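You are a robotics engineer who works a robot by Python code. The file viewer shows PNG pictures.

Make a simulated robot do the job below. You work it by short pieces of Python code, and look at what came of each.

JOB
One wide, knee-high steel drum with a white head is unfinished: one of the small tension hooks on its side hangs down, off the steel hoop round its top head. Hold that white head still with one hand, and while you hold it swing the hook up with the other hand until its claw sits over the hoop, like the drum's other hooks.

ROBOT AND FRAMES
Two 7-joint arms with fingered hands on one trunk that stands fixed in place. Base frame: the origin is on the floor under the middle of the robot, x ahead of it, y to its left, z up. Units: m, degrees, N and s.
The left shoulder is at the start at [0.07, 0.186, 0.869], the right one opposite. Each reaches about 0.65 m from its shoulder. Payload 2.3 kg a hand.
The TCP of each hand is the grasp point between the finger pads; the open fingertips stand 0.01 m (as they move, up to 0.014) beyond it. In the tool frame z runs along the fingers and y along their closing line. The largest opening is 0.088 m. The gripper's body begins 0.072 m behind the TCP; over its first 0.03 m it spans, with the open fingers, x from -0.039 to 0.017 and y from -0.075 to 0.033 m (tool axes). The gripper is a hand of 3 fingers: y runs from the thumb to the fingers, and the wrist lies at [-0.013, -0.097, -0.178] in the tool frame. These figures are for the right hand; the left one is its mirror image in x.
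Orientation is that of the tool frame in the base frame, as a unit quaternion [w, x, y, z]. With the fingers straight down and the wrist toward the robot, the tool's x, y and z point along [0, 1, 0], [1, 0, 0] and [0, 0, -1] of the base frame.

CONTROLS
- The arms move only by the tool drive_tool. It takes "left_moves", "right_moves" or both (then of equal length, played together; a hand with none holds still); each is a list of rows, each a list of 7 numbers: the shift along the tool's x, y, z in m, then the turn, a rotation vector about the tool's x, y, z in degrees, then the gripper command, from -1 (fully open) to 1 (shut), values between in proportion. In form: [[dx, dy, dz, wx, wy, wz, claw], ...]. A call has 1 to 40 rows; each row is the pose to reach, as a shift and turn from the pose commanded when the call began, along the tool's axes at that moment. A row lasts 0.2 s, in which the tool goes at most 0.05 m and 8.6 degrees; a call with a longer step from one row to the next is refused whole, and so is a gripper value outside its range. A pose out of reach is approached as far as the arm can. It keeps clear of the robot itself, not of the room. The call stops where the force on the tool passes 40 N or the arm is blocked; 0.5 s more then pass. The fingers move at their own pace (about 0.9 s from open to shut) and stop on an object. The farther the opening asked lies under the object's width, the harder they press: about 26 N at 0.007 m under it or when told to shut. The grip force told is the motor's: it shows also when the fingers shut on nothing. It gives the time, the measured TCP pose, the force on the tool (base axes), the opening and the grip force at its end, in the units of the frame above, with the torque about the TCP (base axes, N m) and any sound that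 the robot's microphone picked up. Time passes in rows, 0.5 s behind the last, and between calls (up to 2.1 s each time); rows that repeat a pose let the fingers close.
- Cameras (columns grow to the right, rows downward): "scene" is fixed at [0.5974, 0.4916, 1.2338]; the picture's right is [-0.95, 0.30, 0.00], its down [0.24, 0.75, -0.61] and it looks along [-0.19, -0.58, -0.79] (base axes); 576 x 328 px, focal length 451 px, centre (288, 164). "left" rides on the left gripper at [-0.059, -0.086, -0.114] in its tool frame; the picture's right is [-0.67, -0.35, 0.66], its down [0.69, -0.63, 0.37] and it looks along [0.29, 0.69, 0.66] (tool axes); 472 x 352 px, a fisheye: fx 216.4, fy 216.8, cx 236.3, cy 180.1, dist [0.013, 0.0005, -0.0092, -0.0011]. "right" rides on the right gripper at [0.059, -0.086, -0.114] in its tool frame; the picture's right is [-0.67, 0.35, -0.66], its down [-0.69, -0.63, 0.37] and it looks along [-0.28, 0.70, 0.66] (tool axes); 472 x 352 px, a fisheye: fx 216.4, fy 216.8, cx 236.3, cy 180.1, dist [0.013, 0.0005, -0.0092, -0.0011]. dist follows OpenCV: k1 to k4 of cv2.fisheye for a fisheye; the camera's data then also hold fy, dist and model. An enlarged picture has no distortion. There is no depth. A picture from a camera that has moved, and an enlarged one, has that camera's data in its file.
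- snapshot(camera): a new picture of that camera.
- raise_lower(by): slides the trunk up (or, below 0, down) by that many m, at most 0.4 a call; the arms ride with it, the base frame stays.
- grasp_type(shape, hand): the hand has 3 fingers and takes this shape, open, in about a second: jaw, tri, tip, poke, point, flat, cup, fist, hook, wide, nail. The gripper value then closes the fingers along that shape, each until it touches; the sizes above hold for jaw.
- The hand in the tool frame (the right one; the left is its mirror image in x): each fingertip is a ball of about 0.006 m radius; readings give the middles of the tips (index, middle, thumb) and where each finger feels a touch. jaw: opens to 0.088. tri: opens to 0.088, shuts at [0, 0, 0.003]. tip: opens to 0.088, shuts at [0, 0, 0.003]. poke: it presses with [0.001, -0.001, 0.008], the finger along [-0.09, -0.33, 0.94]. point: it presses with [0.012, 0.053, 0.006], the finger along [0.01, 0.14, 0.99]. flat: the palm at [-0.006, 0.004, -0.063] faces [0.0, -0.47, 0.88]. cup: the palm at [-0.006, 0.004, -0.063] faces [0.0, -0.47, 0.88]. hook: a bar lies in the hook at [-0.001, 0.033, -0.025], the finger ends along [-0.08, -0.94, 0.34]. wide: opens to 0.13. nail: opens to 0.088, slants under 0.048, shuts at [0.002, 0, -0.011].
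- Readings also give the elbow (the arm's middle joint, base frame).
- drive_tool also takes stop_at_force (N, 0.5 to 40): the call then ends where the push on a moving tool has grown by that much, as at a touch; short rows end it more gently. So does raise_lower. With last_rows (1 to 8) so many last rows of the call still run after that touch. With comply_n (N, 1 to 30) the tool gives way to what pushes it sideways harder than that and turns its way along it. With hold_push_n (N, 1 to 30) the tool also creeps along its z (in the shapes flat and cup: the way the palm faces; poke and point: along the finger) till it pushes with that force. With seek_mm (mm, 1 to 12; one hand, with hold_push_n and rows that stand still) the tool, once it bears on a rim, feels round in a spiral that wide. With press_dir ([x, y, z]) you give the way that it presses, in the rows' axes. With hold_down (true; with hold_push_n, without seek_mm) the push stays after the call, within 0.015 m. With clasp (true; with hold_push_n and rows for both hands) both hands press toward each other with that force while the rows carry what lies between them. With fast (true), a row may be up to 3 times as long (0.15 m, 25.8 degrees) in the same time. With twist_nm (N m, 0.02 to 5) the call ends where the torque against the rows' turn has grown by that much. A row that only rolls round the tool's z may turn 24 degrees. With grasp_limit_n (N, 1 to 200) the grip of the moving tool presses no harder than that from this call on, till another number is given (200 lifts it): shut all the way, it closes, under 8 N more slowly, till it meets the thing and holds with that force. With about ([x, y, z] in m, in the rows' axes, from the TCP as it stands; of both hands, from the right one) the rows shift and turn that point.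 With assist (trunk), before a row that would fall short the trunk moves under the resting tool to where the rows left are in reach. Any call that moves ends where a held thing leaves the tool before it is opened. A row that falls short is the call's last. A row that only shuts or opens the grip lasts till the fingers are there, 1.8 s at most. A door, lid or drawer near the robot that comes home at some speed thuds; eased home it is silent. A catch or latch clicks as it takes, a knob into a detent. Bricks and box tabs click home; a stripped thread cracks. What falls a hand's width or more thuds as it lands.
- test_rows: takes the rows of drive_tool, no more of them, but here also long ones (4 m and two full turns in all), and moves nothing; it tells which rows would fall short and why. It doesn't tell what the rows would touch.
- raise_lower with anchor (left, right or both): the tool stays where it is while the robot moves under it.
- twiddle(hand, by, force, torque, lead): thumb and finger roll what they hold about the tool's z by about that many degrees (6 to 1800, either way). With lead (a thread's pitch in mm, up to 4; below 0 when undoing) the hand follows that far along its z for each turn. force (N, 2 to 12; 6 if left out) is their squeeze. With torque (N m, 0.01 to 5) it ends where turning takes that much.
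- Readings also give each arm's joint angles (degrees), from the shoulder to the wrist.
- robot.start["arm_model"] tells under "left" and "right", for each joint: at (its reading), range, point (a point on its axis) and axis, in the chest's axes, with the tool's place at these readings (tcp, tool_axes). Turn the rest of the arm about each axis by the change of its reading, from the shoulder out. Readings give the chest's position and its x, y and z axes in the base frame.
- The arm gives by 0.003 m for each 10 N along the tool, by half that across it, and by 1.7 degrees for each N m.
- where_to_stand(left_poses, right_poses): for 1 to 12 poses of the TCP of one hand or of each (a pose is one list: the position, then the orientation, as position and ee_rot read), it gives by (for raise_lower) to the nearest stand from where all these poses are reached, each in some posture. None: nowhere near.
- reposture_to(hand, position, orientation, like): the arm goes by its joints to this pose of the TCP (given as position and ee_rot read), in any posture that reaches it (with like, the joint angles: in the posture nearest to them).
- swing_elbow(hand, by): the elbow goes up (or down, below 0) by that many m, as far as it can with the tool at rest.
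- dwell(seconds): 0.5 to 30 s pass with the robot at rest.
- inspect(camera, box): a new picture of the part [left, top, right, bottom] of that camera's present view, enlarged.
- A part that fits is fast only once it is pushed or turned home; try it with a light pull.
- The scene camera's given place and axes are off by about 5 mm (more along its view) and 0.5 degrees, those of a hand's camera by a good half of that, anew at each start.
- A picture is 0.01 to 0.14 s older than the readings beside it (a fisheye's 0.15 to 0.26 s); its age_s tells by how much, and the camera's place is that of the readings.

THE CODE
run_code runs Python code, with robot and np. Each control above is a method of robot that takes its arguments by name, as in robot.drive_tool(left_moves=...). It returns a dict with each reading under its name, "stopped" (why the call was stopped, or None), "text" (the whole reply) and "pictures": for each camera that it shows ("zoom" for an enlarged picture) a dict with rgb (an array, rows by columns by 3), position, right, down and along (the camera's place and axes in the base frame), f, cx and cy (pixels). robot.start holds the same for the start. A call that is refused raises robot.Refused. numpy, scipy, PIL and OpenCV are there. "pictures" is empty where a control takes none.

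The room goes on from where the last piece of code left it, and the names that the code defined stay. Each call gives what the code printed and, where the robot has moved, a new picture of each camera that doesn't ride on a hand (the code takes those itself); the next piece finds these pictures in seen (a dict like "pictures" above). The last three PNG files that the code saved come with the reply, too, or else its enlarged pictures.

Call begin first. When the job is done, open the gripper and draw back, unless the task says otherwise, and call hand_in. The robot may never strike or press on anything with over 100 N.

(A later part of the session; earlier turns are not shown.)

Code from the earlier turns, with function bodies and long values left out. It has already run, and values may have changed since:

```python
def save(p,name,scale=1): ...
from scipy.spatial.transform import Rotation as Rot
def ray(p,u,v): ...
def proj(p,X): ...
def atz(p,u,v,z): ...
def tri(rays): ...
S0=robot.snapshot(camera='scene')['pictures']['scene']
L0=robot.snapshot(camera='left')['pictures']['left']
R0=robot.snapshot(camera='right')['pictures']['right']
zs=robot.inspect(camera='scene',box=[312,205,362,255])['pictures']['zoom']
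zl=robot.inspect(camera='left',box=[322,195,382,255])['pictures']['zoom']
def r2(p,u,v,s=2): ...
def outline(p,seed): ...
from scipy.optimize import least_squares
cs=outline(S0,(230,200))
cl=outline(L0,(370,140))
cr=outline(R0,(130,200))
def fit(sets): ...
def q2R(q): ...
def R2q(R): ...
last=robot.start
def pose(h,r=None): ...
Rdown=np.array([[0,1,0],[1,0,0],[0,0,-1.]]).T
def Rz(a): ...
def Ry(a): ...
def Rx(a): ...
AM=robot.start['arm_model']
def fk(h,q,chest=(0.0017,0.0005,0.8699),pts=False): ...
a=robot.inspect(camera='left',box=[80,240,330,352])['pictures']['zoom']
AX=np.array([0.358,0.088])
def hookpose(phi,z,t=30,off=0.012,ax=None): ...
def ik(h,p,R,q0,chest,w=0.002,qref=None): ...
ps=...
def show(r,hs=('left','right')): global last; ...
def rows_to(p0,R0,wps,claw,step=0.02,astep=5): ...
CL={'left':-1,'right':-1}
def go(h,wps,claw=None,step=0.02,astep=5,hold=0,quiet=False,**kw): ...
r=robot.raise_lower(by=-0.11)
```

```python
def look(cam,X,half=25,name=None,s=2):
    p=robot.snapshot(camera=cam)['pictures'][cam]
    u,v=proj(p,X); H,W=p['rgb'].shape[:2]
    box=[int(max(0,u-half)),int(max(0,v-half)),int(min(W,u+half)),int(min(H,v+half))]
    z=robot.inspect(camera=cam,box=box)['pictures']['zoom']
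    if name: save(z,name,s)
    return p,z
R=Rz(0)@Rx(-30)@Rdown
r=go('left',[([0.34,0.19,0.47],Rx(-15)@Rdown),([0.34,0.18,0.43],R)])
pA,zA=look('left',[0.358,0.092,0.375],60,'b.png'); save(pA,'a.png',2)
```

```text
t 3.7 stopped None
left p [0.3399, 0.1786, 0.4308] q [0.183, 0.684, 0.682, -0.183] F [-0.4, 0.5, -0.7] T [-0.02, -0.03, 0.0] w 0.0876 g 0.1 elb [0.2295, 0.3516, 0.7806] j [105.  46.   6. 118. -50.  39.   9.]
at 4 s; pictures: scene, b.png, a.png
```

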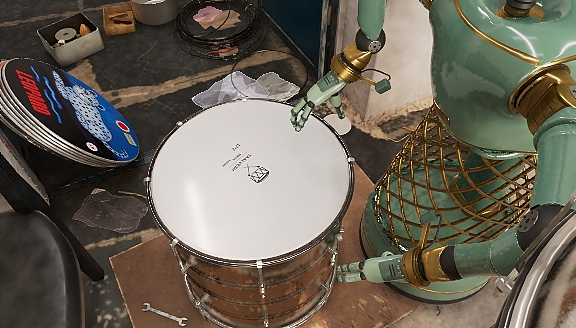

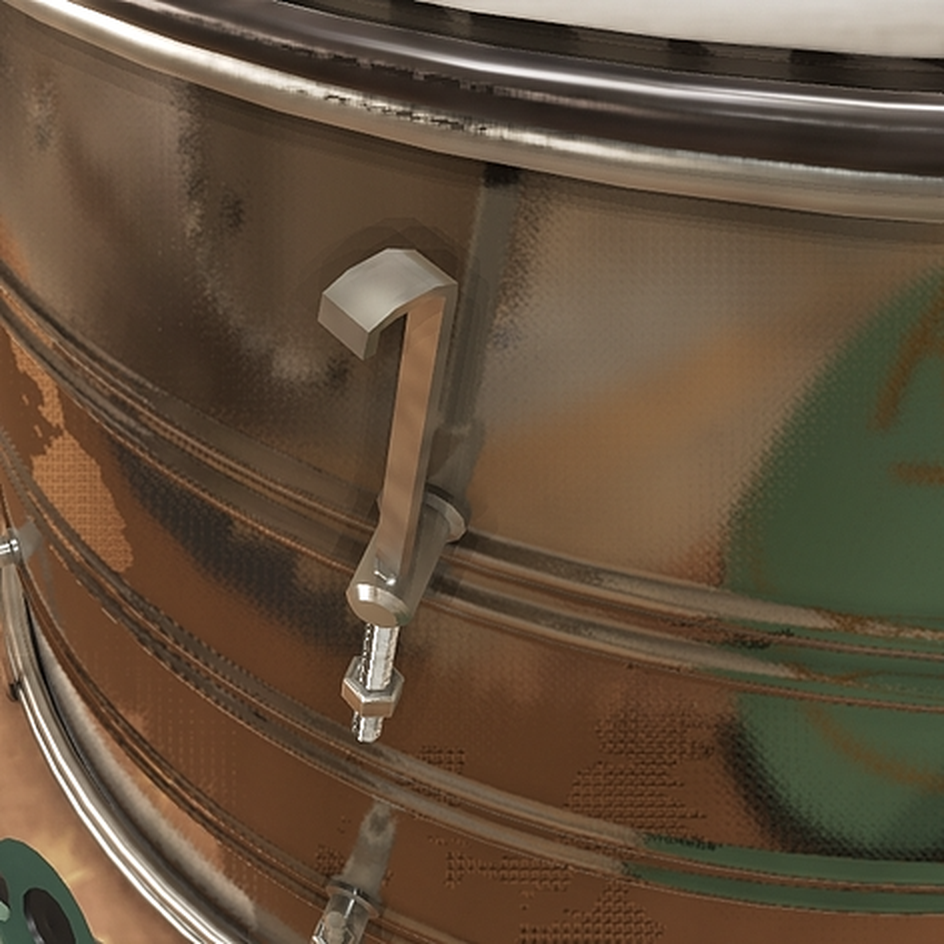

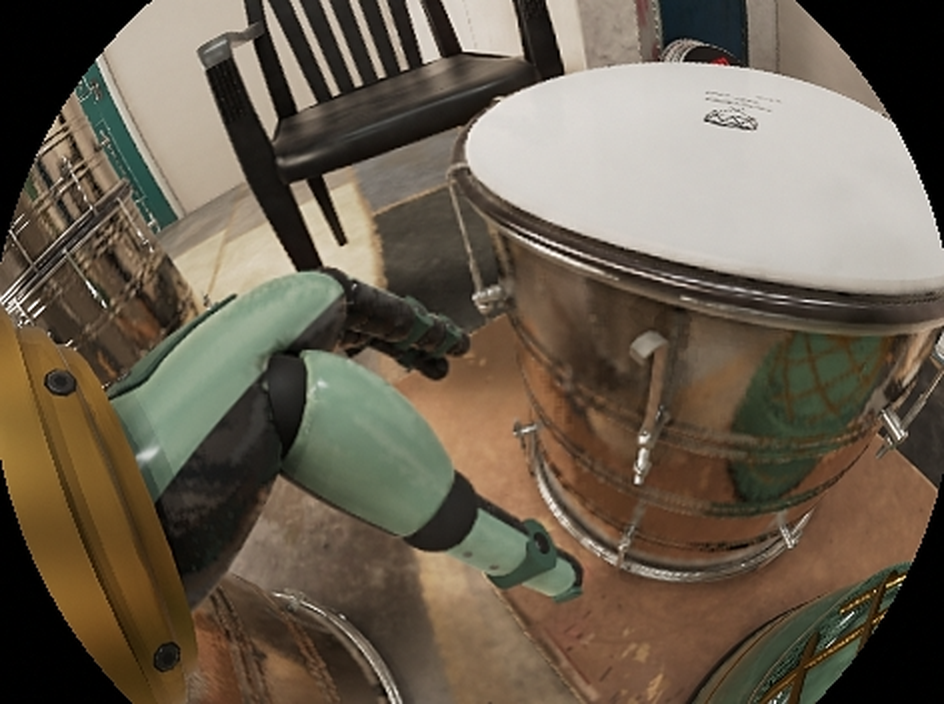

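```python
pts=[atz(L0,u/2,v/2,0.02) for u,v in [(582,597),(610,625),(630,660),(638,695)]]+[atz(pA,u/2,v/2,0.02) for u,v in [(280,595),(320,607),(360,640),(395,695)]]
print(np.array(pts))
P=np.array(pts)
s=least_squares(lambda x:np.hypot(P[:,0]-x[0],P[:,1]-x[1])-x[2],[0.3,0.63,0.22]);print(s.x,s.fun)
r=robot.swing_elbow(hand='left',by=0.03); show(r,('left',))
print([l for l in r['text'].split('\n') if not l.startswith(('left_','right_'))])
```

```text
[[0.413  0.4306 0.02  ]
 [0.344  0.4096 0.02  ]
 [0.2731 0.4082 0.02  ]
 [0.2113 0.4251 0.02  ]
 [0.5094 0.5397 0.02  ]
 [0.4714 0.4758 0.02  ]
 [0.4074 0.4281 0.02  ]
 [0.3225 0.404  0.02  ]]
[0.3071 0.6249 0.2205] [ 0.0007 -0.0021 -0.0012  0.001  -0.001   0.0013  0.0003  0.0009]
t 4.4 stopped None
left p [0.3401, 0.1785, 0.4311] q [0.183, 0.684, 0.682, -0.183] F [0.0, 0.3, 0.0] T [-0.03, 0.04, 0.02] w 0.0876 g 0.0 elb [0.2395, 0.3369, 0.7856] j [107.  42.   2. 119. -51.  43.  14.]
['t: 4.4', 'left hand out of reach, approached as far as the arm can: row 1', 'trunk travel left (down, up): [-0.317, 0.523]', 'chest position: [0.0011, 0.0003, 0.7566]', 'chest axes: [[1.0, 0.0, -0.0017], [0.0, 1.0, -0.0012], [0.0017, 0.0012, 1.0]]']
at 4 s; pictures: scene
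```

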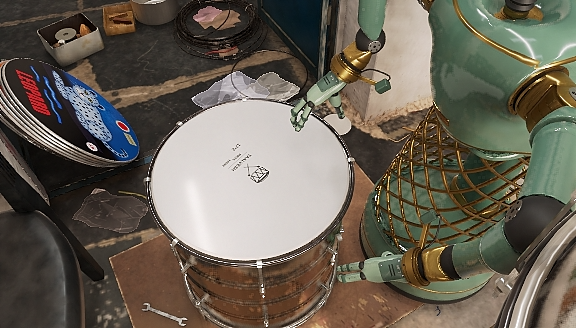

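```python
pB,zB=look('left',[0.358,0.094,0.415],30,'a.png')
_,zB2=look('left',[0.358,0.088,0.315],30,'b.png')
zB3=robot.inspect(camera='left',box=[205,72,295,162])['pictures']['zoom']; save(zB3,'c.png',2)
```

```text
at 4 s; pictures: a.png, b.png, c.png
```

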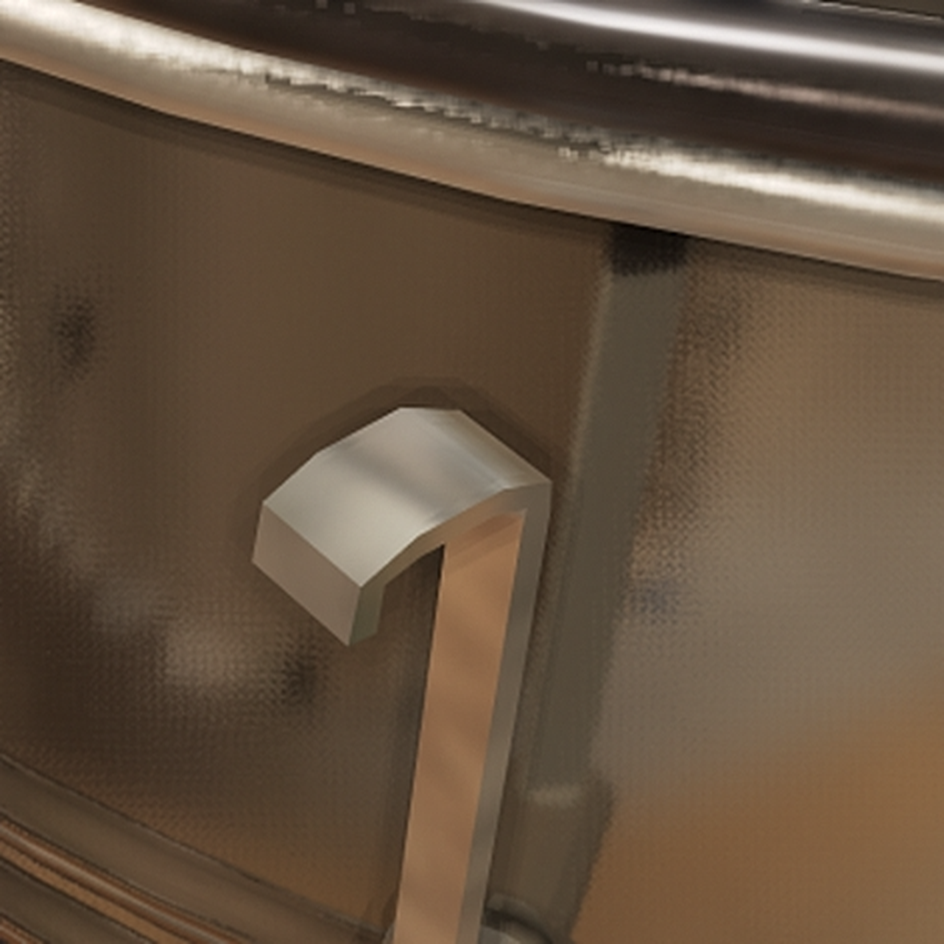

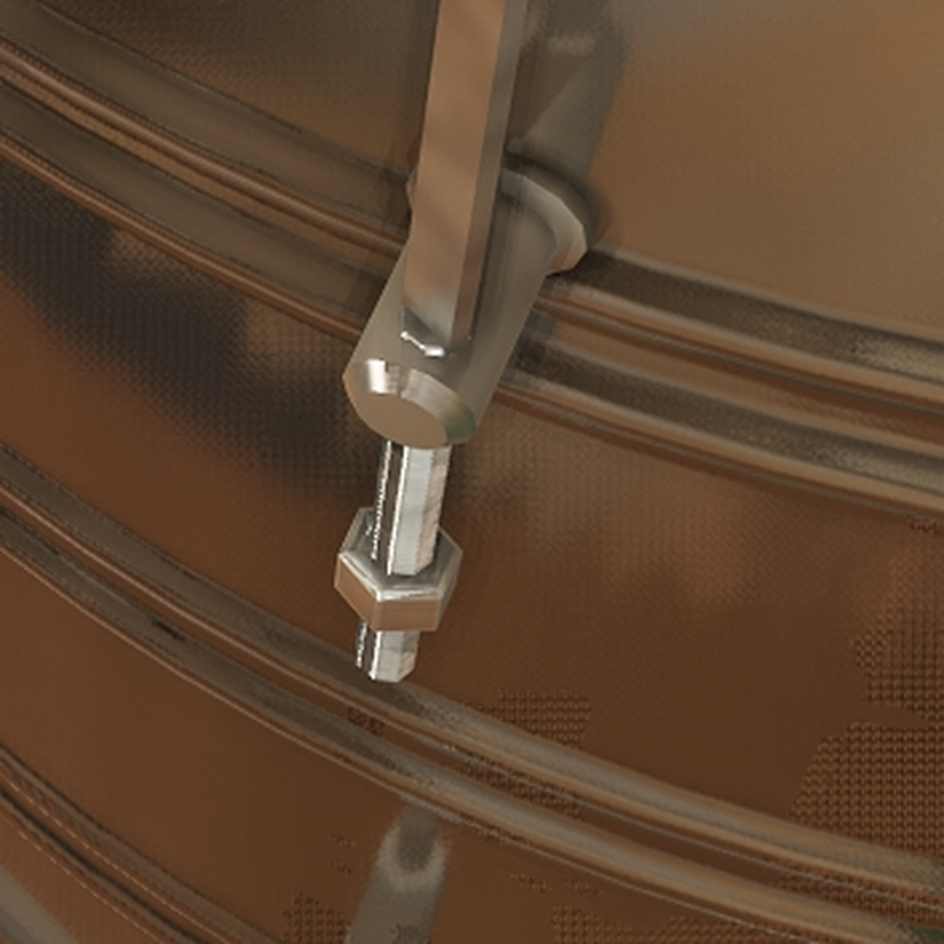

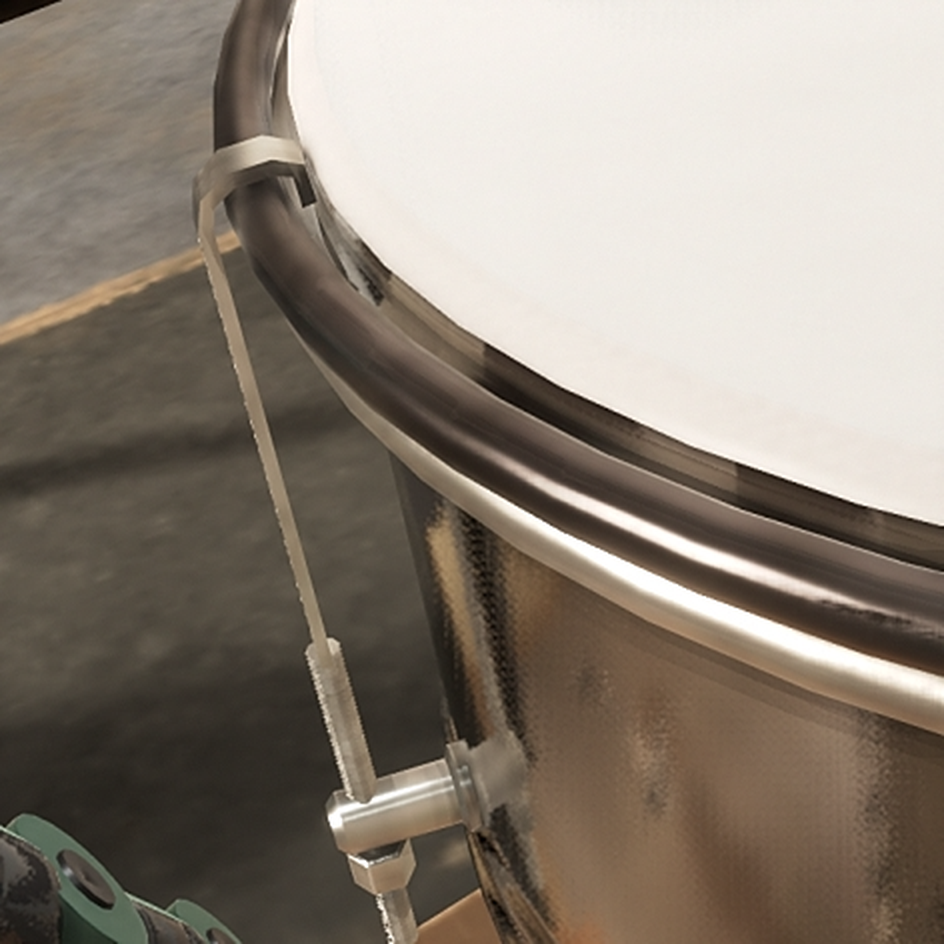

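```python
for k,(a,b,c) in {'backfar':((458,410),(612,433),(560,388)),'backnear':((551,483),(683,482),(606,371)),'frontfar':((264,503),(497,517),(590,462)),'frontnear':((361,587),(567,580),(648,445))}.items():
    print(k,tri([r2(zB,*a),r2(zl,*b)]),tri([r2(zB,*a),r2(zs,*c)]))
print('postend',tri([r2(zB2,400,418),r2(zl,748,632)]))
print('stem base',tri([r2(zB2,440,335),r2(zl,765,592)]))
# heights along the axis
def onaxis(p,u,v,xy):
    o,d=r2(p,u,v); t=((np.array(xy)-o[:2])@d[:2])/(d[:2]@d[:2]); return o+t*d
print(onaxis(zB2,440,335,AX),onaxis(zB2,400,560,AX),onaxis(zB2,385,672,AX))
cA=outline(pB,(370,90))
print(fit([(L0,cl),(pB,cA)]), fit([(L0,cl),(pB,cA),(S0,cs),(R0,cr)]))
```

```text
backfar (array([0.3601, 0.0902, 0.4179]), [np.float64(0.0015361767368754183), np.float64(0.0015361767368753684)]) (array([0.3657, 0.0895, 0.4118]), [np.float64(0.0022477644732572188), np.float64(0.0022477644732571724)])
backnear (array([0.3527, 0.0887, 0.4164]), [np.float64(0.001611165134315976), np.float64(0.0016111651343158305)]) (array([0.3575, 0.0885, 0.4111]), [np.float64(0.002232775556794187), np.float64(0.002232775556794191)])
frontfar (array([0.3597, 0.1053, 0.4185]), [np.float64(0.0014067967038157113), np.float64(0.001406796703815708)]) (array([0.3662, 0.1035, 0.4111]), [np.float64(0.0014913789660586834), np.float64(0.0014913789660587846)])
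frontnear (array([0.3508, 0.1046, 0.4181]), [np.float64(0.0013991012924260264), np.float64(0.0013991012924260532)]) (array([0.3565, 0.1033, 0.4112]), [np.float64(0.0017280629733963575), np.float64(0.0017280629733964052)])
postend (array([0.3532, 0.0954, 0.3326]), [np.float64(0.0015654590199006588), np.float64(0.0015654590199006494)])
stem base (array([0.3548, 0.0904, 0.3402]), [np.float64(0.001864343874341755), np.float64(0.001864343874341592)])
[0.3589 0.089  0.3349] [0.3595 0.0896 0.2915] [0.3595 0.0897 0.2657]
[ 0.4866 -0.1038  0.4518  0.218 ] [ 0.4877 -0.1019  0.4512  0.2171]
at 4 s; pictures: none, as the robot has not moved
```

```python
r=go('right',[([0.40,-0.15,0.54],Rdown)])
r=robot.grasp_type(shape='flat',hand='right'); show(r,('right',)); print(r['right_fingertips'])
p=robot.snapshot(camera='right')['pictures']['right']; save(p,'a.png',2)
_,z=look('scene',[0.42,-0.15,0.57],60,'b.png')
```

```text
t 5.6 stopped None
right p [0.4009, -0.1487, 0.5402] q [-0.002, 0.706, 0.708, -0.003] F [0.0, -0.3, -0.7] T [0.02, 0.03, -0.03] w 0.0878 g 0.0 elb [0.2347, -0.1894, 0.9185] j [140.   2.   8. 127.  19.  25. -18.]
t 6.5 stopped None
right p [0.4007, -0.1482, 0.5404] q [-0.001, 0.707, 0.707, -0.002] F [0.7, 0.7, -0.5] T [-0.01, 0.03, 0.01] w 0.0 g 0.1 elb [0.2347, -0.1894, 0.9185] j [140.   2.   8. 127.  19.  25. -18.]
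[[0.0087, 0.0761, -0.0146], [-0.0094, 0.0846, -0.0119], [0.0421, 0.0418, -0.0364]]
at 7 s; pictures: scene, a.png, b.png
```

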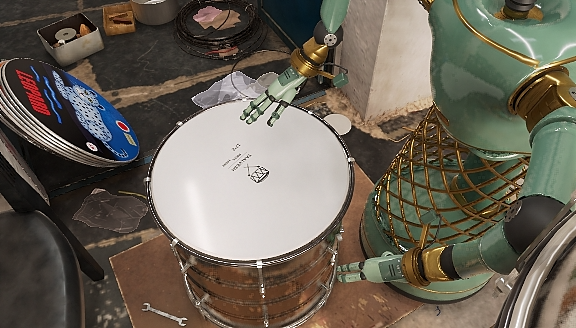

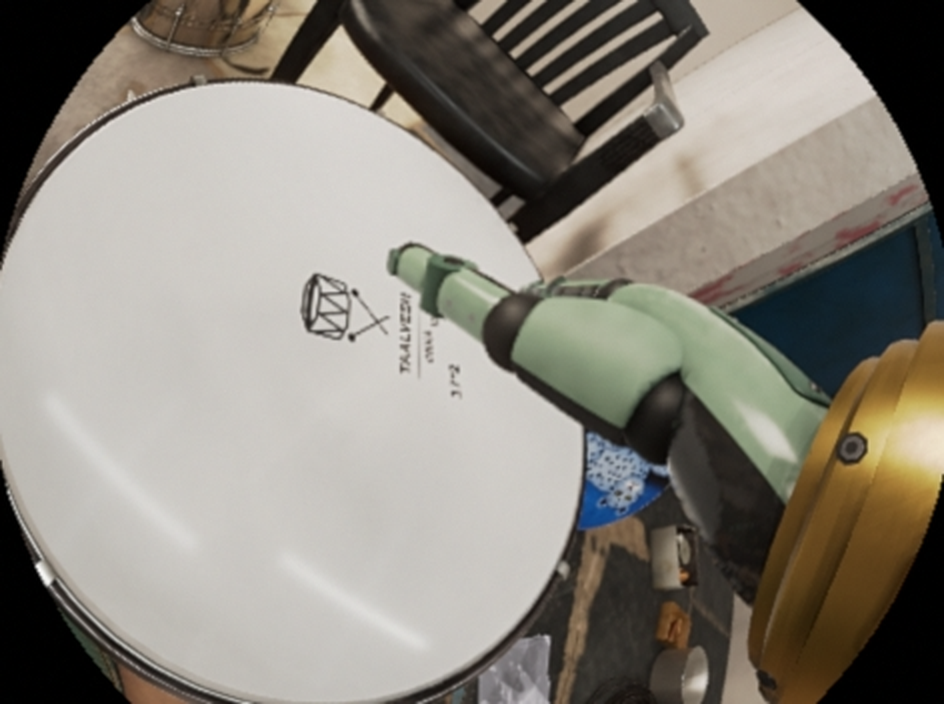

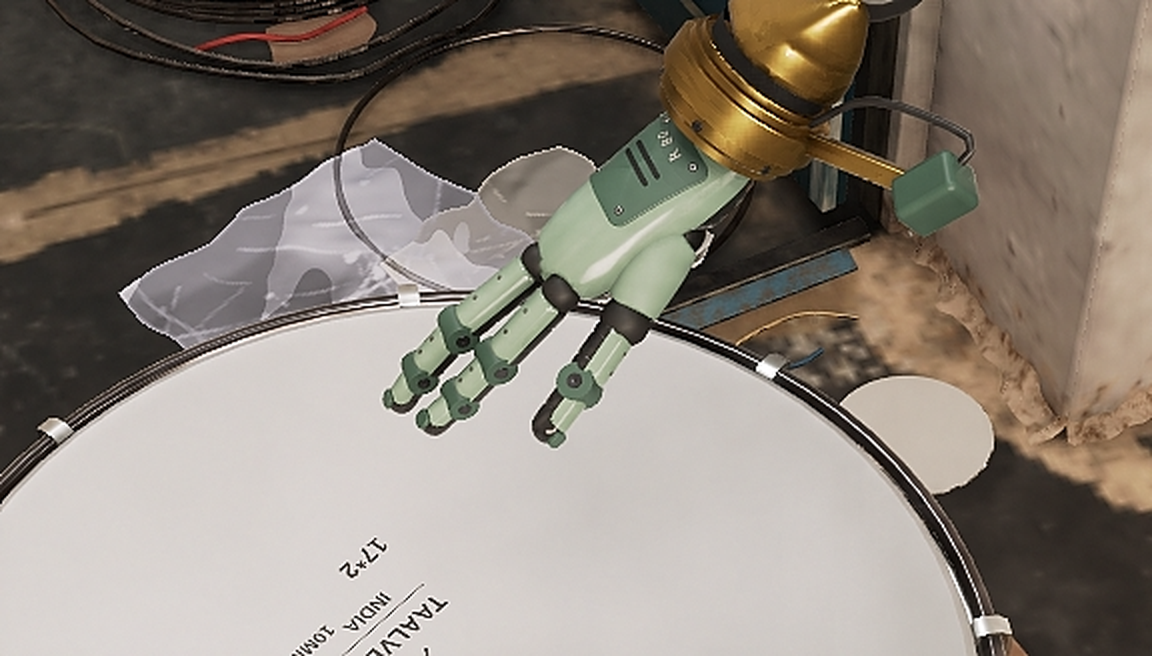

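```python
print([atz(S0,u,v,0) for u,v in [(368,126),(335,92),(405,118)]])
RR_=Rz(40)@Ry(-14)@Rdown
r=go('right',[([0.43,-0.17,0.47],RR_)])
pr,zr2=look('right',[0.358,0.088,0.45],35,'b.png'); save(pr,'a.png',2)
```

```text
[array([-0.0289, -0.4939,  0.    ]), array([ 0.0211, -0.7002,  0.    ]), array([-0.1778, -0.4889,  0.    ])]
t 8.8 stopped None
right p [0.43, -0.1719, 0.4696] q [0.054, 0.419, 0.9, 0.111] F [0.6, 0.1, 0.5] T [-0.03, 0.0, 0.0] w 0.0 g 0.0 elb [0.2216, -0.3507, 0.7795] j [106.  50.  28. 104. -61.  13. -24.]
at 9 s; pictures: scene, b.png, a.png
```

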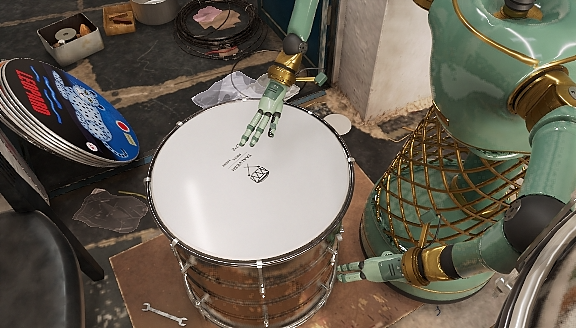

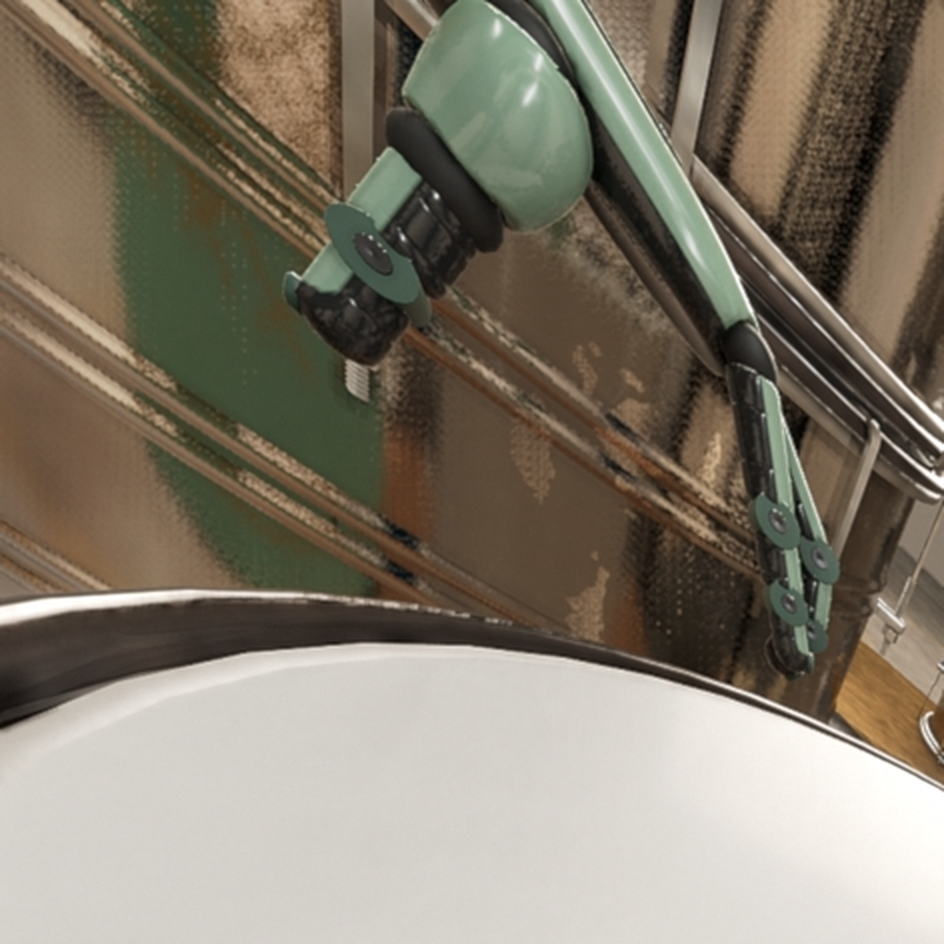

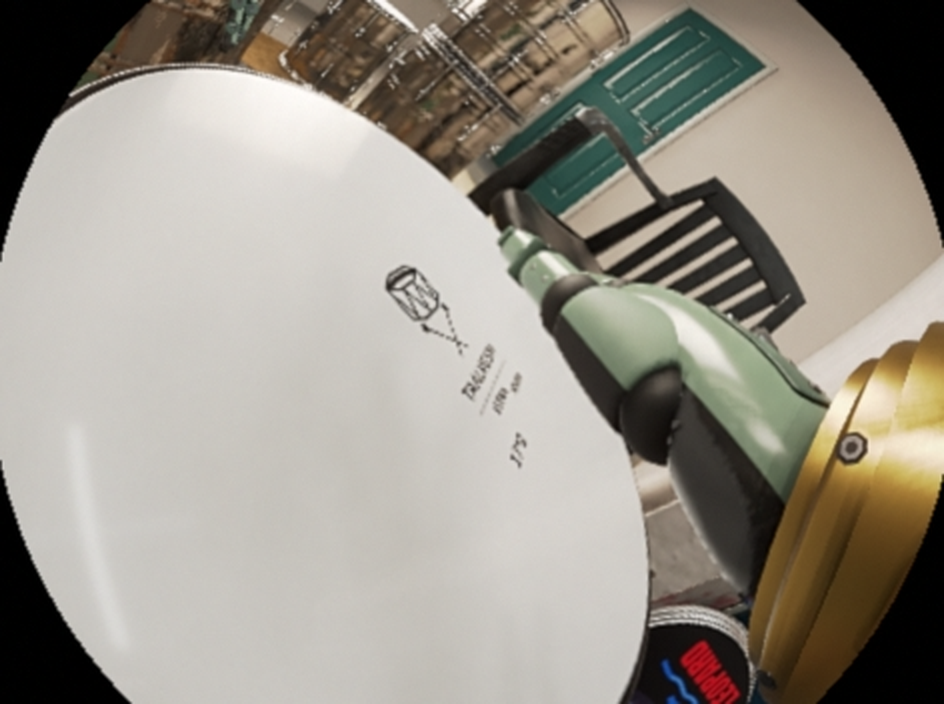

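```python
r=go('right',[([0.43,-0.17,0.445],RR_)],step=0.01)
r=go('right',[([0.43,-0.17,0.405],RR_)],step=0.002,stop_at_force=3)
print(r['text'])
p,R=pose('right'); print([p+R@np.array(t) for t in r['right_fingertips']])
```

```text
t 9.8 stopped None
right p [0.4294, -0.1709, 0.4437] q [0.053, 0.419, 0.899, 0.113] F [-0.1, -0.1, -1.4] T [0.0, 0.04, 0.02] w 0.0 g 0.0 elb [0.2295, -0.3496, 0.7604] j [ 99.  49.  31. 100. -64.  16. -23.]
t 14.2 stopped stopped in row 20 (right hand): the force on the tool changed by as much as was asked; the commanded pose now lies on the row's line, as far along as the tool got
right p [0.4309, -0.168, 0.4117] q [0.053, 0.421, 0.898, 0.116] F [0.9, -0.5, 3.8] T [0.13, -0.14, -0.06] w 0.0 g 0.1 elb [0.2371, -0.3442, 0.7319] j [ 89.  46.  36.  92. -71.  18. -17.]
right_touch [[0.0098, 0.079, -0.0169], [-0.0086, 0.0884, -0.0124], None]
t: 14.2
left_position: [0.3387, 0.1786, 0.4309]
left_ee_rot: [0.182, 0.685, 0.682, -0.182]
left_force: [-0.2, 0.7, 0.5]
left_wrist_torque: [0.01, 0.0, -0.02]
left_width: 0.0876
left_gripper_force: 0.2
left_shape: jaw
left_fingertips: [[-0.0051, 0.0488, 0.0016], [0.0094, 0.0496, 0.0035], [-0.0006, -0.0497, 0.0014]]
left_joint angles: [106.5, 41.5, 1.8, 118.9, -50.8, 42.7, 14.5]
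left_elbow: [0.2395, 0.3369, 0.7856]
right_position: [0.4309, -0.168, 0.4117]
right_ee_rot: [0.053, 0.421, 0.898, 0.116]
right_force: [0.9, -0.5, 3.8]
right_wrist_torque: [0.13, -0.14, -0.06]
right_width: 0.0
right_gripper_force: 0.1
right_shape: flat
right_fingertips: [[0.0108, 0.0801, -0.02], [-0.0095, 0.0899, -0.0175], [0.0336, 0.0478, -0.0388]]
right_touch: [[0.0098, 0.079, -0.0169], [-0.0086, 0.0884, -0.0124], -]
right_joint angles: [88.6, 46.5, 35.7, 92.4, -71.3, 18.1, -17.0]
right_elbow: [0.2371, -0.3442, 0.7319]
right joints allow a turn about the tool's z of: [0.0, 0.0]
trunk travel left (down, up): [-0.314, 0.526]
chest position: [0.0008, 0.0001, 0.7549]
chest axes: [[1.0, 0.0001, -0.0014], [-0.0001, 1.0, -0.0001], [0.0014, 0.0001, 1.0]]
stopped in row 20 (right hand): the force on the tool changed by as much as was asked; the commanded pose now lies on the row's line, as far along as the tool got
[array([ 0.4797, -0.1134,  0.4513]), array([ 0.5005, -0.1226,  0.4514]), array([ 0.4375, -0.119 ,  0.4614])]
at 14 s; pictures: scene
```

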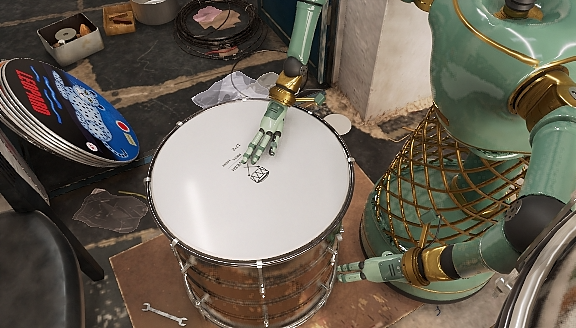

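```python
r=robot.grasp_type(shape='tip',hand='left'); show(r,('left',)); print(r['left_fingertips'])
for c in (0.4,0.8):
    r=go('left',[pose('left')],claw=c,hold=2); print(r['left_fingertips'])
p,R=pose('left')
pl,z=look('left',p,70,'a.png')
_,z=look('scene',p+np.array([0,0.02,0.02]),28,'b.png')
_,z=look('right',p+np.array([0,0.02,0.04]),30,'c.png')
```

```text
t 15.2 stopped None
left p [0.3389, 0.1786, 0.4308] q [0.182, 0.685, 0.682, -0.182] F [-0.1, 0.2, 0.2] T [0.02, 0.0, 0.03] w 0.0875 g 0.1 elb [0.2395, 0.3369, 0.7856] j [107.  42.   2. 119. -51.  43.  14.]
right_touch [None, [-0.0099, 0.0889, -0.0139], None]
[[-0.0013, 0.0497, 0.0019], [0.0083, -0.0015, -0.0378], [-0.0006, -0.0497, 0.0014]]
t 17.2 stopped None
left p [0.3387, 0.1787, 0.4309] q [0.182, 0.685, 0.682, -0.182] F [-0.5, 0.5, -0.3] T [-0.02, -0.03, -0.02] w 0.0264 g 0.1 elb [0.2395, 0.3369, 0.7856] j [106.  42.   2. 119. -51.  43.  14.]
right_touch [[0.0097, 0.0784, -0.015], [-0.0083, 0.0879, -0.0126], None]
[[0.0, 0.0188, 0.0024], [0.0077, -0.0033, -0.0395], [0.0001, -0.0191, 0.003]]
t 18.9 stopped None
left p [0.3387, 0.1786, 0.431] q [0.182, 0.685, 0.682, -0.182] F [0.2, -0.5, 0.1] T [0.0, 0.02, -0.01] w 0.0072 g 0.0 elb [0.2395, 0.3369, 0.7856] j [106.  42.   2. 119. -51.  43.  14.]
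right_touch [None, [-0.0091, 0.0889, -0.0133], None]
[[0.0002, 0.0103, 0.0029], [0.0069, -0.003, -0.0396], [-0.0001, -0.0106, 0.0039]]
Traceback (most recent call last):
  File "code16", line 8, in <module>
    _,z=look('right',p+np.array([0,0.02,0.04]),30,'c.png')
        ~~~~^^^^^^^^^^^^^^^^^^^^^^^^^^^^^^^^^^^^^^^^^^^^^^
  File "code9", line 6, in look
    z=robot.inspect(camera=cam,box=box)['pictures']['zoom']
      ~~~~~~~~~~~~~^^^^^^^^^^^^^^^^^^^^
Refused: -8 is not a number from 0 to 352
at 19 s; pictures: scene, a.png, b.png
```

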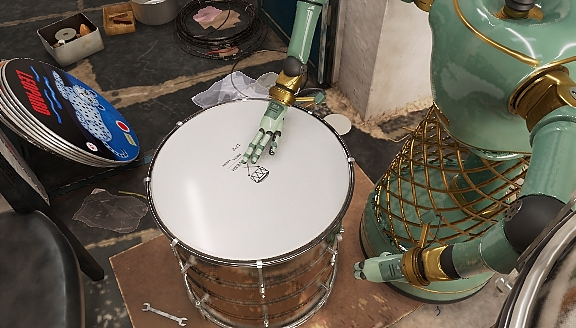

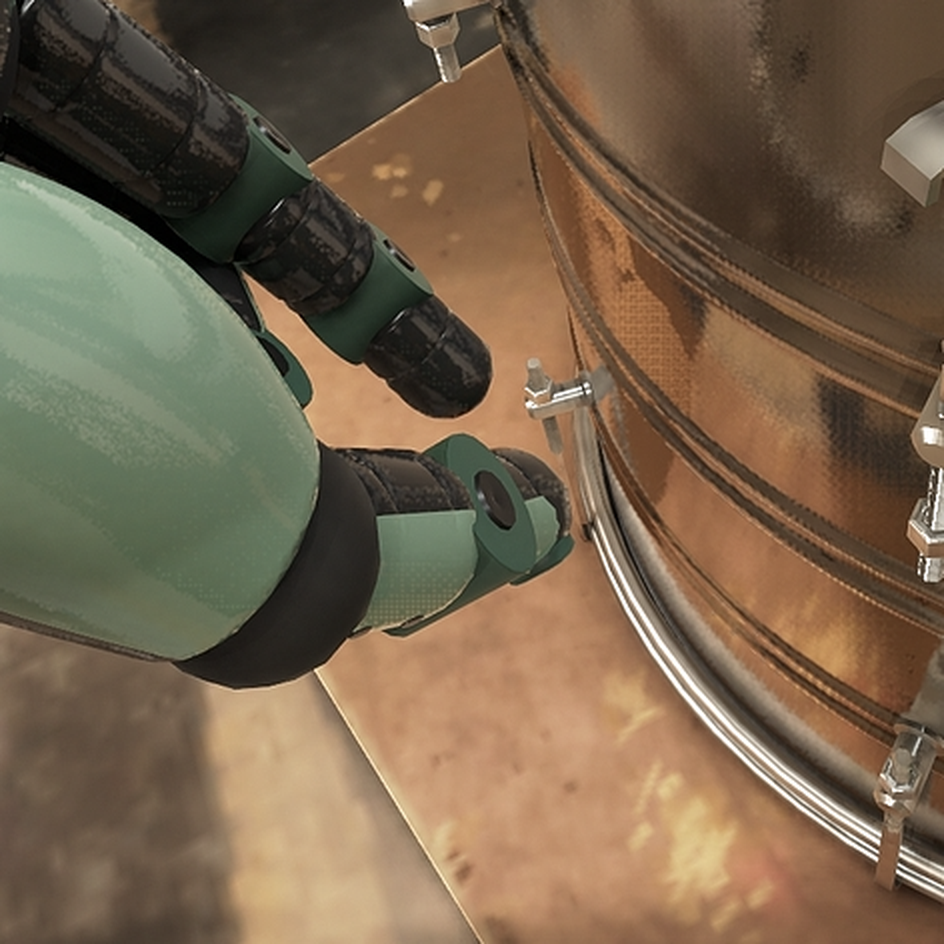

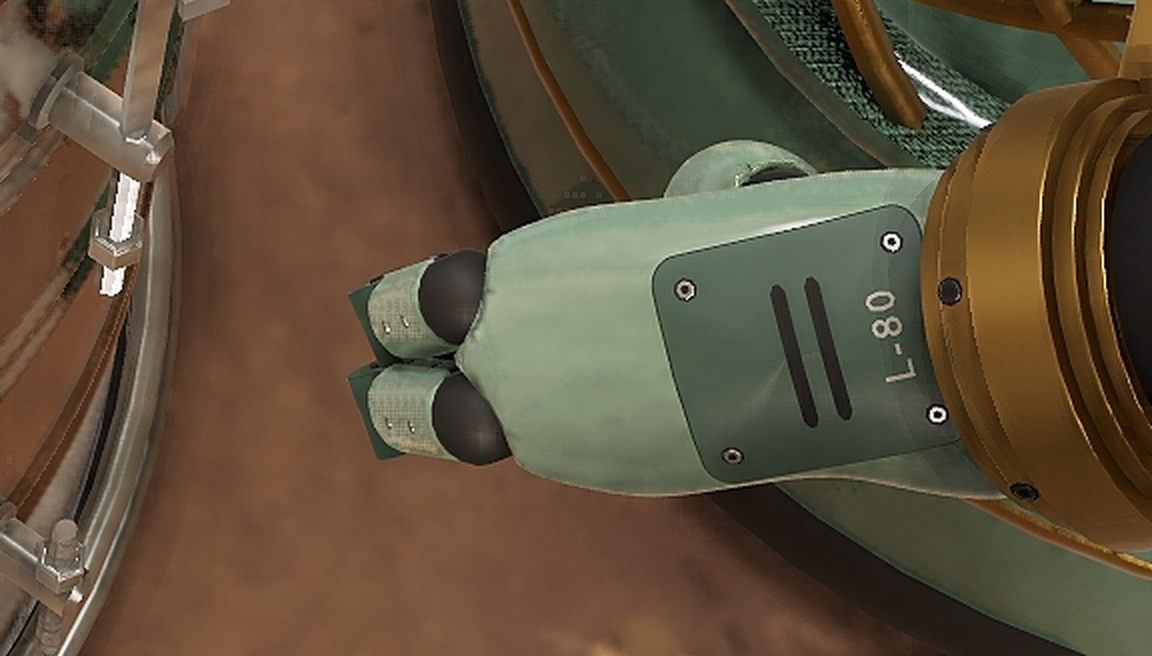

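```python
def look(cam,X,half=25,name=None,s=2):
    p=robot.snapshot(camera=cam)['pictures'][cam]
    u,v=proj(p,X); H,W=p['rgb'].shape[:2]
    u=np.clip(u,half,W-half); v=np.clip(v,half,H-half)
    box=[int(max(0,u-half)),int(max(0,v-half)),int(min(W,u+half)),int(min(H,v+half))]
    z=robot.inspect(camera=cam,box=box)['pictures']['zoom']
    if name: save(z,name,s)
    return p,z
AX=np.array([0.356,0.089])
for dz in (-0.06,-0.115,-0.17):
  for tend in (20,0,-20):
    print('dz',dz,'tend',tend)
    q=np.array(last['left_joint angles']); ch=(0.001,0.0,0.87+dz)
    for f,z in [(0,0.41),(0,0.455),(0.2,0.455),(0.4,0.455),(0.6,0.455),(0.8,0.455),(1,0.455)]:
        phi=94-149*f; t=40+(tend-40)*f
        p,R=hookpose(phi,z,t,0.01); q,e=ik('left',p,R,q,ch)
        P=fk('left',q,ch,True)[2]
        print(round(phi),round(t),np.round(q),round(e,3),P[3],P[5])
p,R=pose('left')
pl,zf=look('left',p,70)
for t in last['left_fingertips']: print(proj(zf,p+R@np.array(t))*2+0.5)
print(zf['f'])
```

```text
dz -0.06 tend 20
94 40 [ 76.  27.  20.  97. -46.  52.  25.] 0.0 [0.2665 0.2813 0.7395] [0.2499 0.2159 0.538 ]
94 40 [ 88.  30.  17. 110. -42.  52.  20.] 0.0 [0.2708 0.2927 0.78  ] [0.2499 0.2159 0.583 ]
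64 36 [ 94.  16.   2.  92. -81.  46.  52.] 0.0 [0.2908 0.2474 0.8013] [0.323  0.2436 0.5913]
34 32 [  89.    2.  -10.   67. -106.   61.   71.] 0.0 [0.2975 0.1985 0.7838] [0.3962 0.234  0.5989]
5 28 [  78.   -4.  -18.   34. -121.   79.   77.] 0.0 [0.2881 0.1764 0.7393] [0.4527 0.194  0.6059]
-25 24 [  70.   -8.  -25.   12. -130.   90.   70.] 0.079 [0.2761 0.1615 0.7117] [0.4671 0.1391 0.6213]
-55 20 [  70.  -17.  -36.   12. -133.   94.   49.] 0.117 [0.273  0.1324 0.7169] [0.4611 0.083  0.6313]
dz -0.06 tend 0
94 40 [ 76.  27.  20.  97. -46.  52.  25.] 0.0 [0.2665 0.2813 0.7395] [0.2499 0.2159 0.538 ]
94 40 [ 88.  30.  17. 110. -42.  52.  20.] 0.0 [0.2708 0.2927 0.78  ] [0.2499 0.2159 0.583 ]
64 32 [ 96.  18.   6.  96. -76.  40.  44.] 0.0 [0.289  0.2539 0.8085] [0.3188 0.2348 0.599 ]
34 24 [  95.    3.   -6.   79. -102.   50.   58.] 0.0 [0.2989 0.1992 0.8078] [0.3788 0.2221 0.6122]
5 16 [  92.   -6.  -11.   64. -117.   60.   55.] 0.0 [0.2982 0.1677 0.7954] [0.4193 0.1914 0.6223]
-25 8 [  89.  -11.  -13.   54. -129.   68.   42.] 0.0 [0.2947 0.1479 0.784 ] [0.4402 0.1565 0.6292]
-55 0 [  87.  -14.  -14.   47. -139.   75.   23.] 0.0 [0.2907 0.134  0.775 ] [0.4485 0.126  0.6327]
dz -0.06 tend -20
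94 40 [ 76.  27.  20.  97. -46.  52.  25.] 0.0 [0.2665 0.2813 0.7395] [0.2499 0.2159 0.538 ]
94 40 [ 88.  30.  17. 110. -42.  52.  20.] 0.0 [0.2708 0.2927 0.78  ] [0.2499 0.2159 0.583 ]
64 28 [ 97.  20.   9.  99. -70.  34.  33.] 0.0 [0.2864 0.2618 0.8135] [0.3143 0.2255 0.6059]
34 16 [100.   5.   0.  89. -94.  38.  43.] 0.0 [0.2977 0.2076 0.8255] [0.36   0.2093 0.6223]
5 4 [ 100.   -2.   -3.   83. -109.   43.   32.] 0.0 [0.2986 0.1795 0.8262] [0.3832 0.1885 0.6314]
-25 -8 [  99.   -4.   -3.   78. -120.   49.   13.] 0.0 [0.2986 0.1719 0.8219] [0.3953 0.1776 0.6328]
-55 -20 [  95.   -3.   -3.   69. -133.   59.   -6.] 0.0 [0.299  0.1732 0.8056] [0.4131 0.1764 0.6264]
dz -0.115 tend 20
94 40 [ 90.  31.  17. 112. -42.  51.  19.] 0.0 [0.2688 0.2982 0.733 ] [0.2499 0.2159 0.538 ]
94 40 [102.  33.  14. 123. -38.  50.  16.] 0.0 [0.2644 0.306  0.7749] [0.2499 0.2159 0.583 ]
64 36 [108.  18.   1. 104. -83.  43.  53.] 0.0 [0.284  0.2549 0.7999] [0.323  0.2436 0.5913]
34 32 [ 103.    3.   -9.   81. -109.   60.   71.] 0.0 [0.297  0.2004 0.7839] [0.3962 0.234  0.5989]
5 28 [  94.   -5.  -13.   55. -125.   76.   73.] 0.0 [0.2987 0.1699 0.7505] [0.4527 0.194  0.6059]
-25 24 [  82.  -10.  -18.   25. -135.   94.   69.] 0.0 [0.291  0.1517 0.7034] [0.4823 0.1367 0.6122]
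-55 20 [  77.  -17.  -26.   12. -140.  104.   52.] 0.03 [0.2814 0.13   0.6852] [0.4774 0.0785 0.6212]
dz -0.115 tend 0
94 40 [ 90.  31.  17. 112. -42.  51.  19.] 0.0 [0.2688 0.2982 0.733 ] [0.2499 0.2159 0.538 ]
94 40 [102.  33.  14. 123. -38.  50.  16.] 0.0 [0.2644 0.306  0.7749] [0.2499 0.2159 0.583 ]
64 32 [110.  21.   5. 107. -78.  36.  45.] 0.0 [0.279  0.2654 0.8055] [0.3188 0.2348 0.599 ]
34 24 [ 108.    4.   -5.   91. -106.   49.   61.] 0.0 [0.2929 0.2032 0.8056] [0.3788 0.2221 0.6122]
5 16 [ 105.   -5.   -8.   77. -121.   59.   56.] 0.0 [0.2954 0.1702 0.7937] [0.4193 0.1914 0.6223]
-25 8 [ 103.  -10.   -8.   67. -134.   67.   43.] 0.0 [0.2946 0.1497 0.7839] [0.4402 0.1565 0.6292]
-55 0 [ 101.  -13.   -6.   61. -145.   74.   24.] 0.0 [0.2927 0.1357 0.777 ] [0.4485 0.126  0.6327]
dz -0.115 tend -20
94 40 [ 90.  31.  17. 112. -42.  51.  19.] 0.0 [0.2688 0.2982 0.733 ] [0.2499 0.2159 0.538 ]
94 40 [102.  33.  14. 123. -38.  50.  16.] 0.0 [0.2644 0.306  0.7749] [0.2499 0.2159 0.583 ]
64 28 [110.  27.  11. 110. -70.  26.  31.] 0.0 [0.2703 0.2855 0.805 ] [0.3143 0.2255 0.6059]
34 16 [ 113.    8.    1.   99. -100.   36.   48.] 0.0 [0.2872 0.2159 0.8219] [0.36   0.2093 0.6223]
5 4 [ 113.    0.   -0.   93. -115.   42.   37.] 0.0 [0.2892 0.1877 0.822 ] [0.3833 0.1885 0.6314]
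-25 -8 [ 112.   -1.    1.   88. -128.   47.   19.] 0.0 [0.2905 0.1829 0.8176] [0.3954 0.1776 0.6328]
-55 -20 [ 108.    1.    3.   80. -141.   58.   -1.] 0.0 [0.2943 0.1867 0.8023] [0.4131 0.1764 0.6264]
dz -0.17 tend 20
94 40 [105.  34.  13. 125. -37.  49.  16.] 0.0 [0.2618 0.3082 0.729 ] [0.2499 0.2159 0.538 ]
94 40 [119.  34.  10. 133. -33.  45.  16.] 0.0 [0.2473 0.3118 0.7726] [0.2499 0.2159 0.583 ]
64 36 [122.  16.  -3. 113. -86.  43.  60.] 0.0 [0.2677 0.2505 0.7963] [0.3231 0.2436 0.5913]
34 32 [ 115.    2.   -9.   89. -112.   61.   75.] 0.0 [0.2855 0.1992 0.777 ] [0.3962 0.234  0.5989]
5 28 [ 107.   -5.  -11.   66. -128.   78.   74.] 0.0 [0.2941 0.1692 0.7452] [0.4527 0.194  0.6059]
-25 24 [  99.  -12.  -12.   44. -139.   93.   66.] 0.0 [0.2951 0.1438 0.7125] [0.4823 0.1367 0.6122]
-55 20 [  94.  -19.  -14.   32. -149.  102.   50.] 0.0 [0.2888 0.1172 0.6941] [0.4829 0.0768 0.6176]
dz -0.17 tend 0
94 40 [105.  34.  13. 125. -37.  49.  16.] 0.0 [0.2618 0.3082 0.729 ] [0.2499 0.2159 0.538 ]
94 40 [119.  34.  10. 133. -33.  45.  16.] 0.0 [0.2473 0.3118 0.7726] [0.2499 0.2159 0.583 ]
64 32 [124.  19.   1. 116. -83.  35.  53.] 0.0 [0.2612 0.2605 0.8019] [0.3188 0.2348 0.5989]
34 24 [ 121.    3.   -6.   98. -110.   51.   67.] 0.0 [0.2769 0.2008 0.7974] [0.3788 0.2221 0.6122]
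5 16 [ 117.   -4.   -6.   84. -125.   62.   61.] 0.0 [0.2828 0.1714 0.784 ] [0.4193 0.1913 0.6223]
-25 8 [ 115.   -9.   -4.   74. -138.   70.   46.] 0.0 [0.2845 0.1532 0.7739] [0.4402 0.1565 0.6292]
-55 0 [ 113.  -11.   -1.   69. -149.   76.   27.] 0.0 [0.2846 0.1413 0.7672] [0.4485 0.126  0.6327]
dz -0.17 tend -20
94 40 [105.  34.  13. 125. -37.  49.  16.] 0.0 [0.2618 0.3082 0.729 ] [0.2499 0.2159 0.538 ]
94 40 [119.  34.  10. 133. -33.  45.  16.] 0.0 [0.2473 0.3118 0.7726] [0.2499 0.2159 0.583 ]
64 28 [119.  44.  23. 118. -52.   5.   6.] 0.0 [0.2292 0.3375 0.7653] [0.3143 0.2254 0.606 ]
34 16 [108.  46.  45. 106. -48. -23. -27.] 0.0 [0.2369 0.3386 0.7376] [0.36   0.2092 0.6224]
5 4 [102.  42.  56.  99. -48. -38. -56.] 0.0 [0.2504 0.3253 0.7252] [0.3831 0.1884 0.6315]
-25 -8 [ 96.  41.  64.  95. -47. -50. -87.] 0.0 [0.2567 0.3187 0.7108] [0.3952 0.1775 0.6329]
-55 -20 [  90.   38.   72.   87.  -45.  -65. -121.] 0.0 [0.2623 0.3108 0.6927] [0.413  0.1764 0.6265]
[444.9666 374.9712]
[172.2463 401.2662]
[520.5359 509.4664]
640.6
at 19 s; pictures: 056_zoom.png
```

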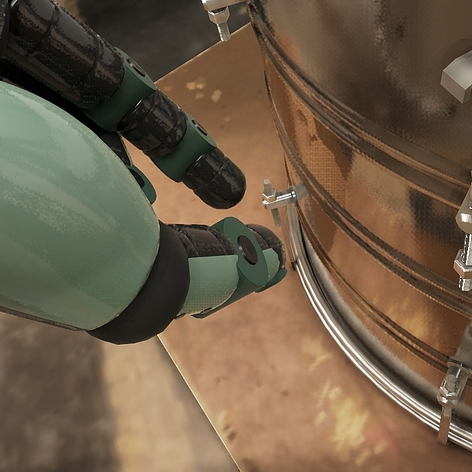

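```python
p,R=pose('right')
d=[float(x) for x in R.T@np.array([0,0,-1.])]
r=robot.drive_tool(right_moves=[[0,0,0,0,0,0,-1]]*10,hold_push_n=7,press_dir=d,hold_down=True); show(r,('right',))
print([l for l in r['text'].split('\n') if not l.startswith(('left_','right_'))], r['right_fingertips'])
pg,Rg=hookpose(94,0.410,40,0.010)
r=go('left',[(pg-Rg[:,2]*0.035,Rg)],claw=0.45,step=0.01,astep=3); show(r,('right',))
pC,zC=look('left',[0.356,0.10,0.42],45,'a.png')
_,zCs=look('scene',[0.356,0.10,0.42],25,'b.png')
```

```text
t 21.1 stopped None
right p [0.4297, -0.1697, 0.4111] q [0.054, 0.42, 0.898, 0.119] F [1.1, -1.5, 5.5] T [0.32, -0.47, -0.05] w 0.0001 g 0.1 elb [0.2374, -0.3422, 0.7302] j [ 88.  46.  36.  92. -72.  18. -16.]
right_touch [None, [-0.009, 0.0888, -0.0143], None]
['t: 21.1', "right joints allow a turn about the tool's z of: [0.0, 0.0]", 'trunk travel left (down, up): [-0.314, 0.526]', 'chest position: [-0.0014, 0.0005, 0.7557]', 'chest axes: [[1.0, -0.0001, -0.0005], [0.0001, 1.0, -0.0003], [0.0005, 0.0003, 1.0]]'] [[0.0103, 0.0832, -0.0221], [-0.0095, 0.0908, -0.017], [0.0336, 0.0478, -0.0388]]
t 22.7 stopped None
left p [0.3545, 0.1208, 0.4382] q [0.251, 0.64, 0.688, -0.232] F [0.5, -0.2, -0.4] T [-0.01, 0.0, 0.03] w 0.0225 g 0.0 elb [0.2578, 0.3217, 0.7581] j [ 98.  38.  14. 118. -45.  48.  18.]
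right_touch [None, [-0.009, 0.0878, -0.0145], None]
t 22.7 stopped None
right p [0.4302, -0.1695, 0.4114] q [0.055, 0.42, 0.898, 0.12] F [0.5, 0.4, 6.7] T [0.26, -0.48, 0.03] w 0.0001 g 0.1 elb [0.2374, -0.3422, 0.7302] j [ 88.  47.  36.  92. -73.  18. -16.]
right_touch [None, [-0.009, 0.0878, -0.0145], None]
at 23 s; pictures: scene, a.png, b.png
```

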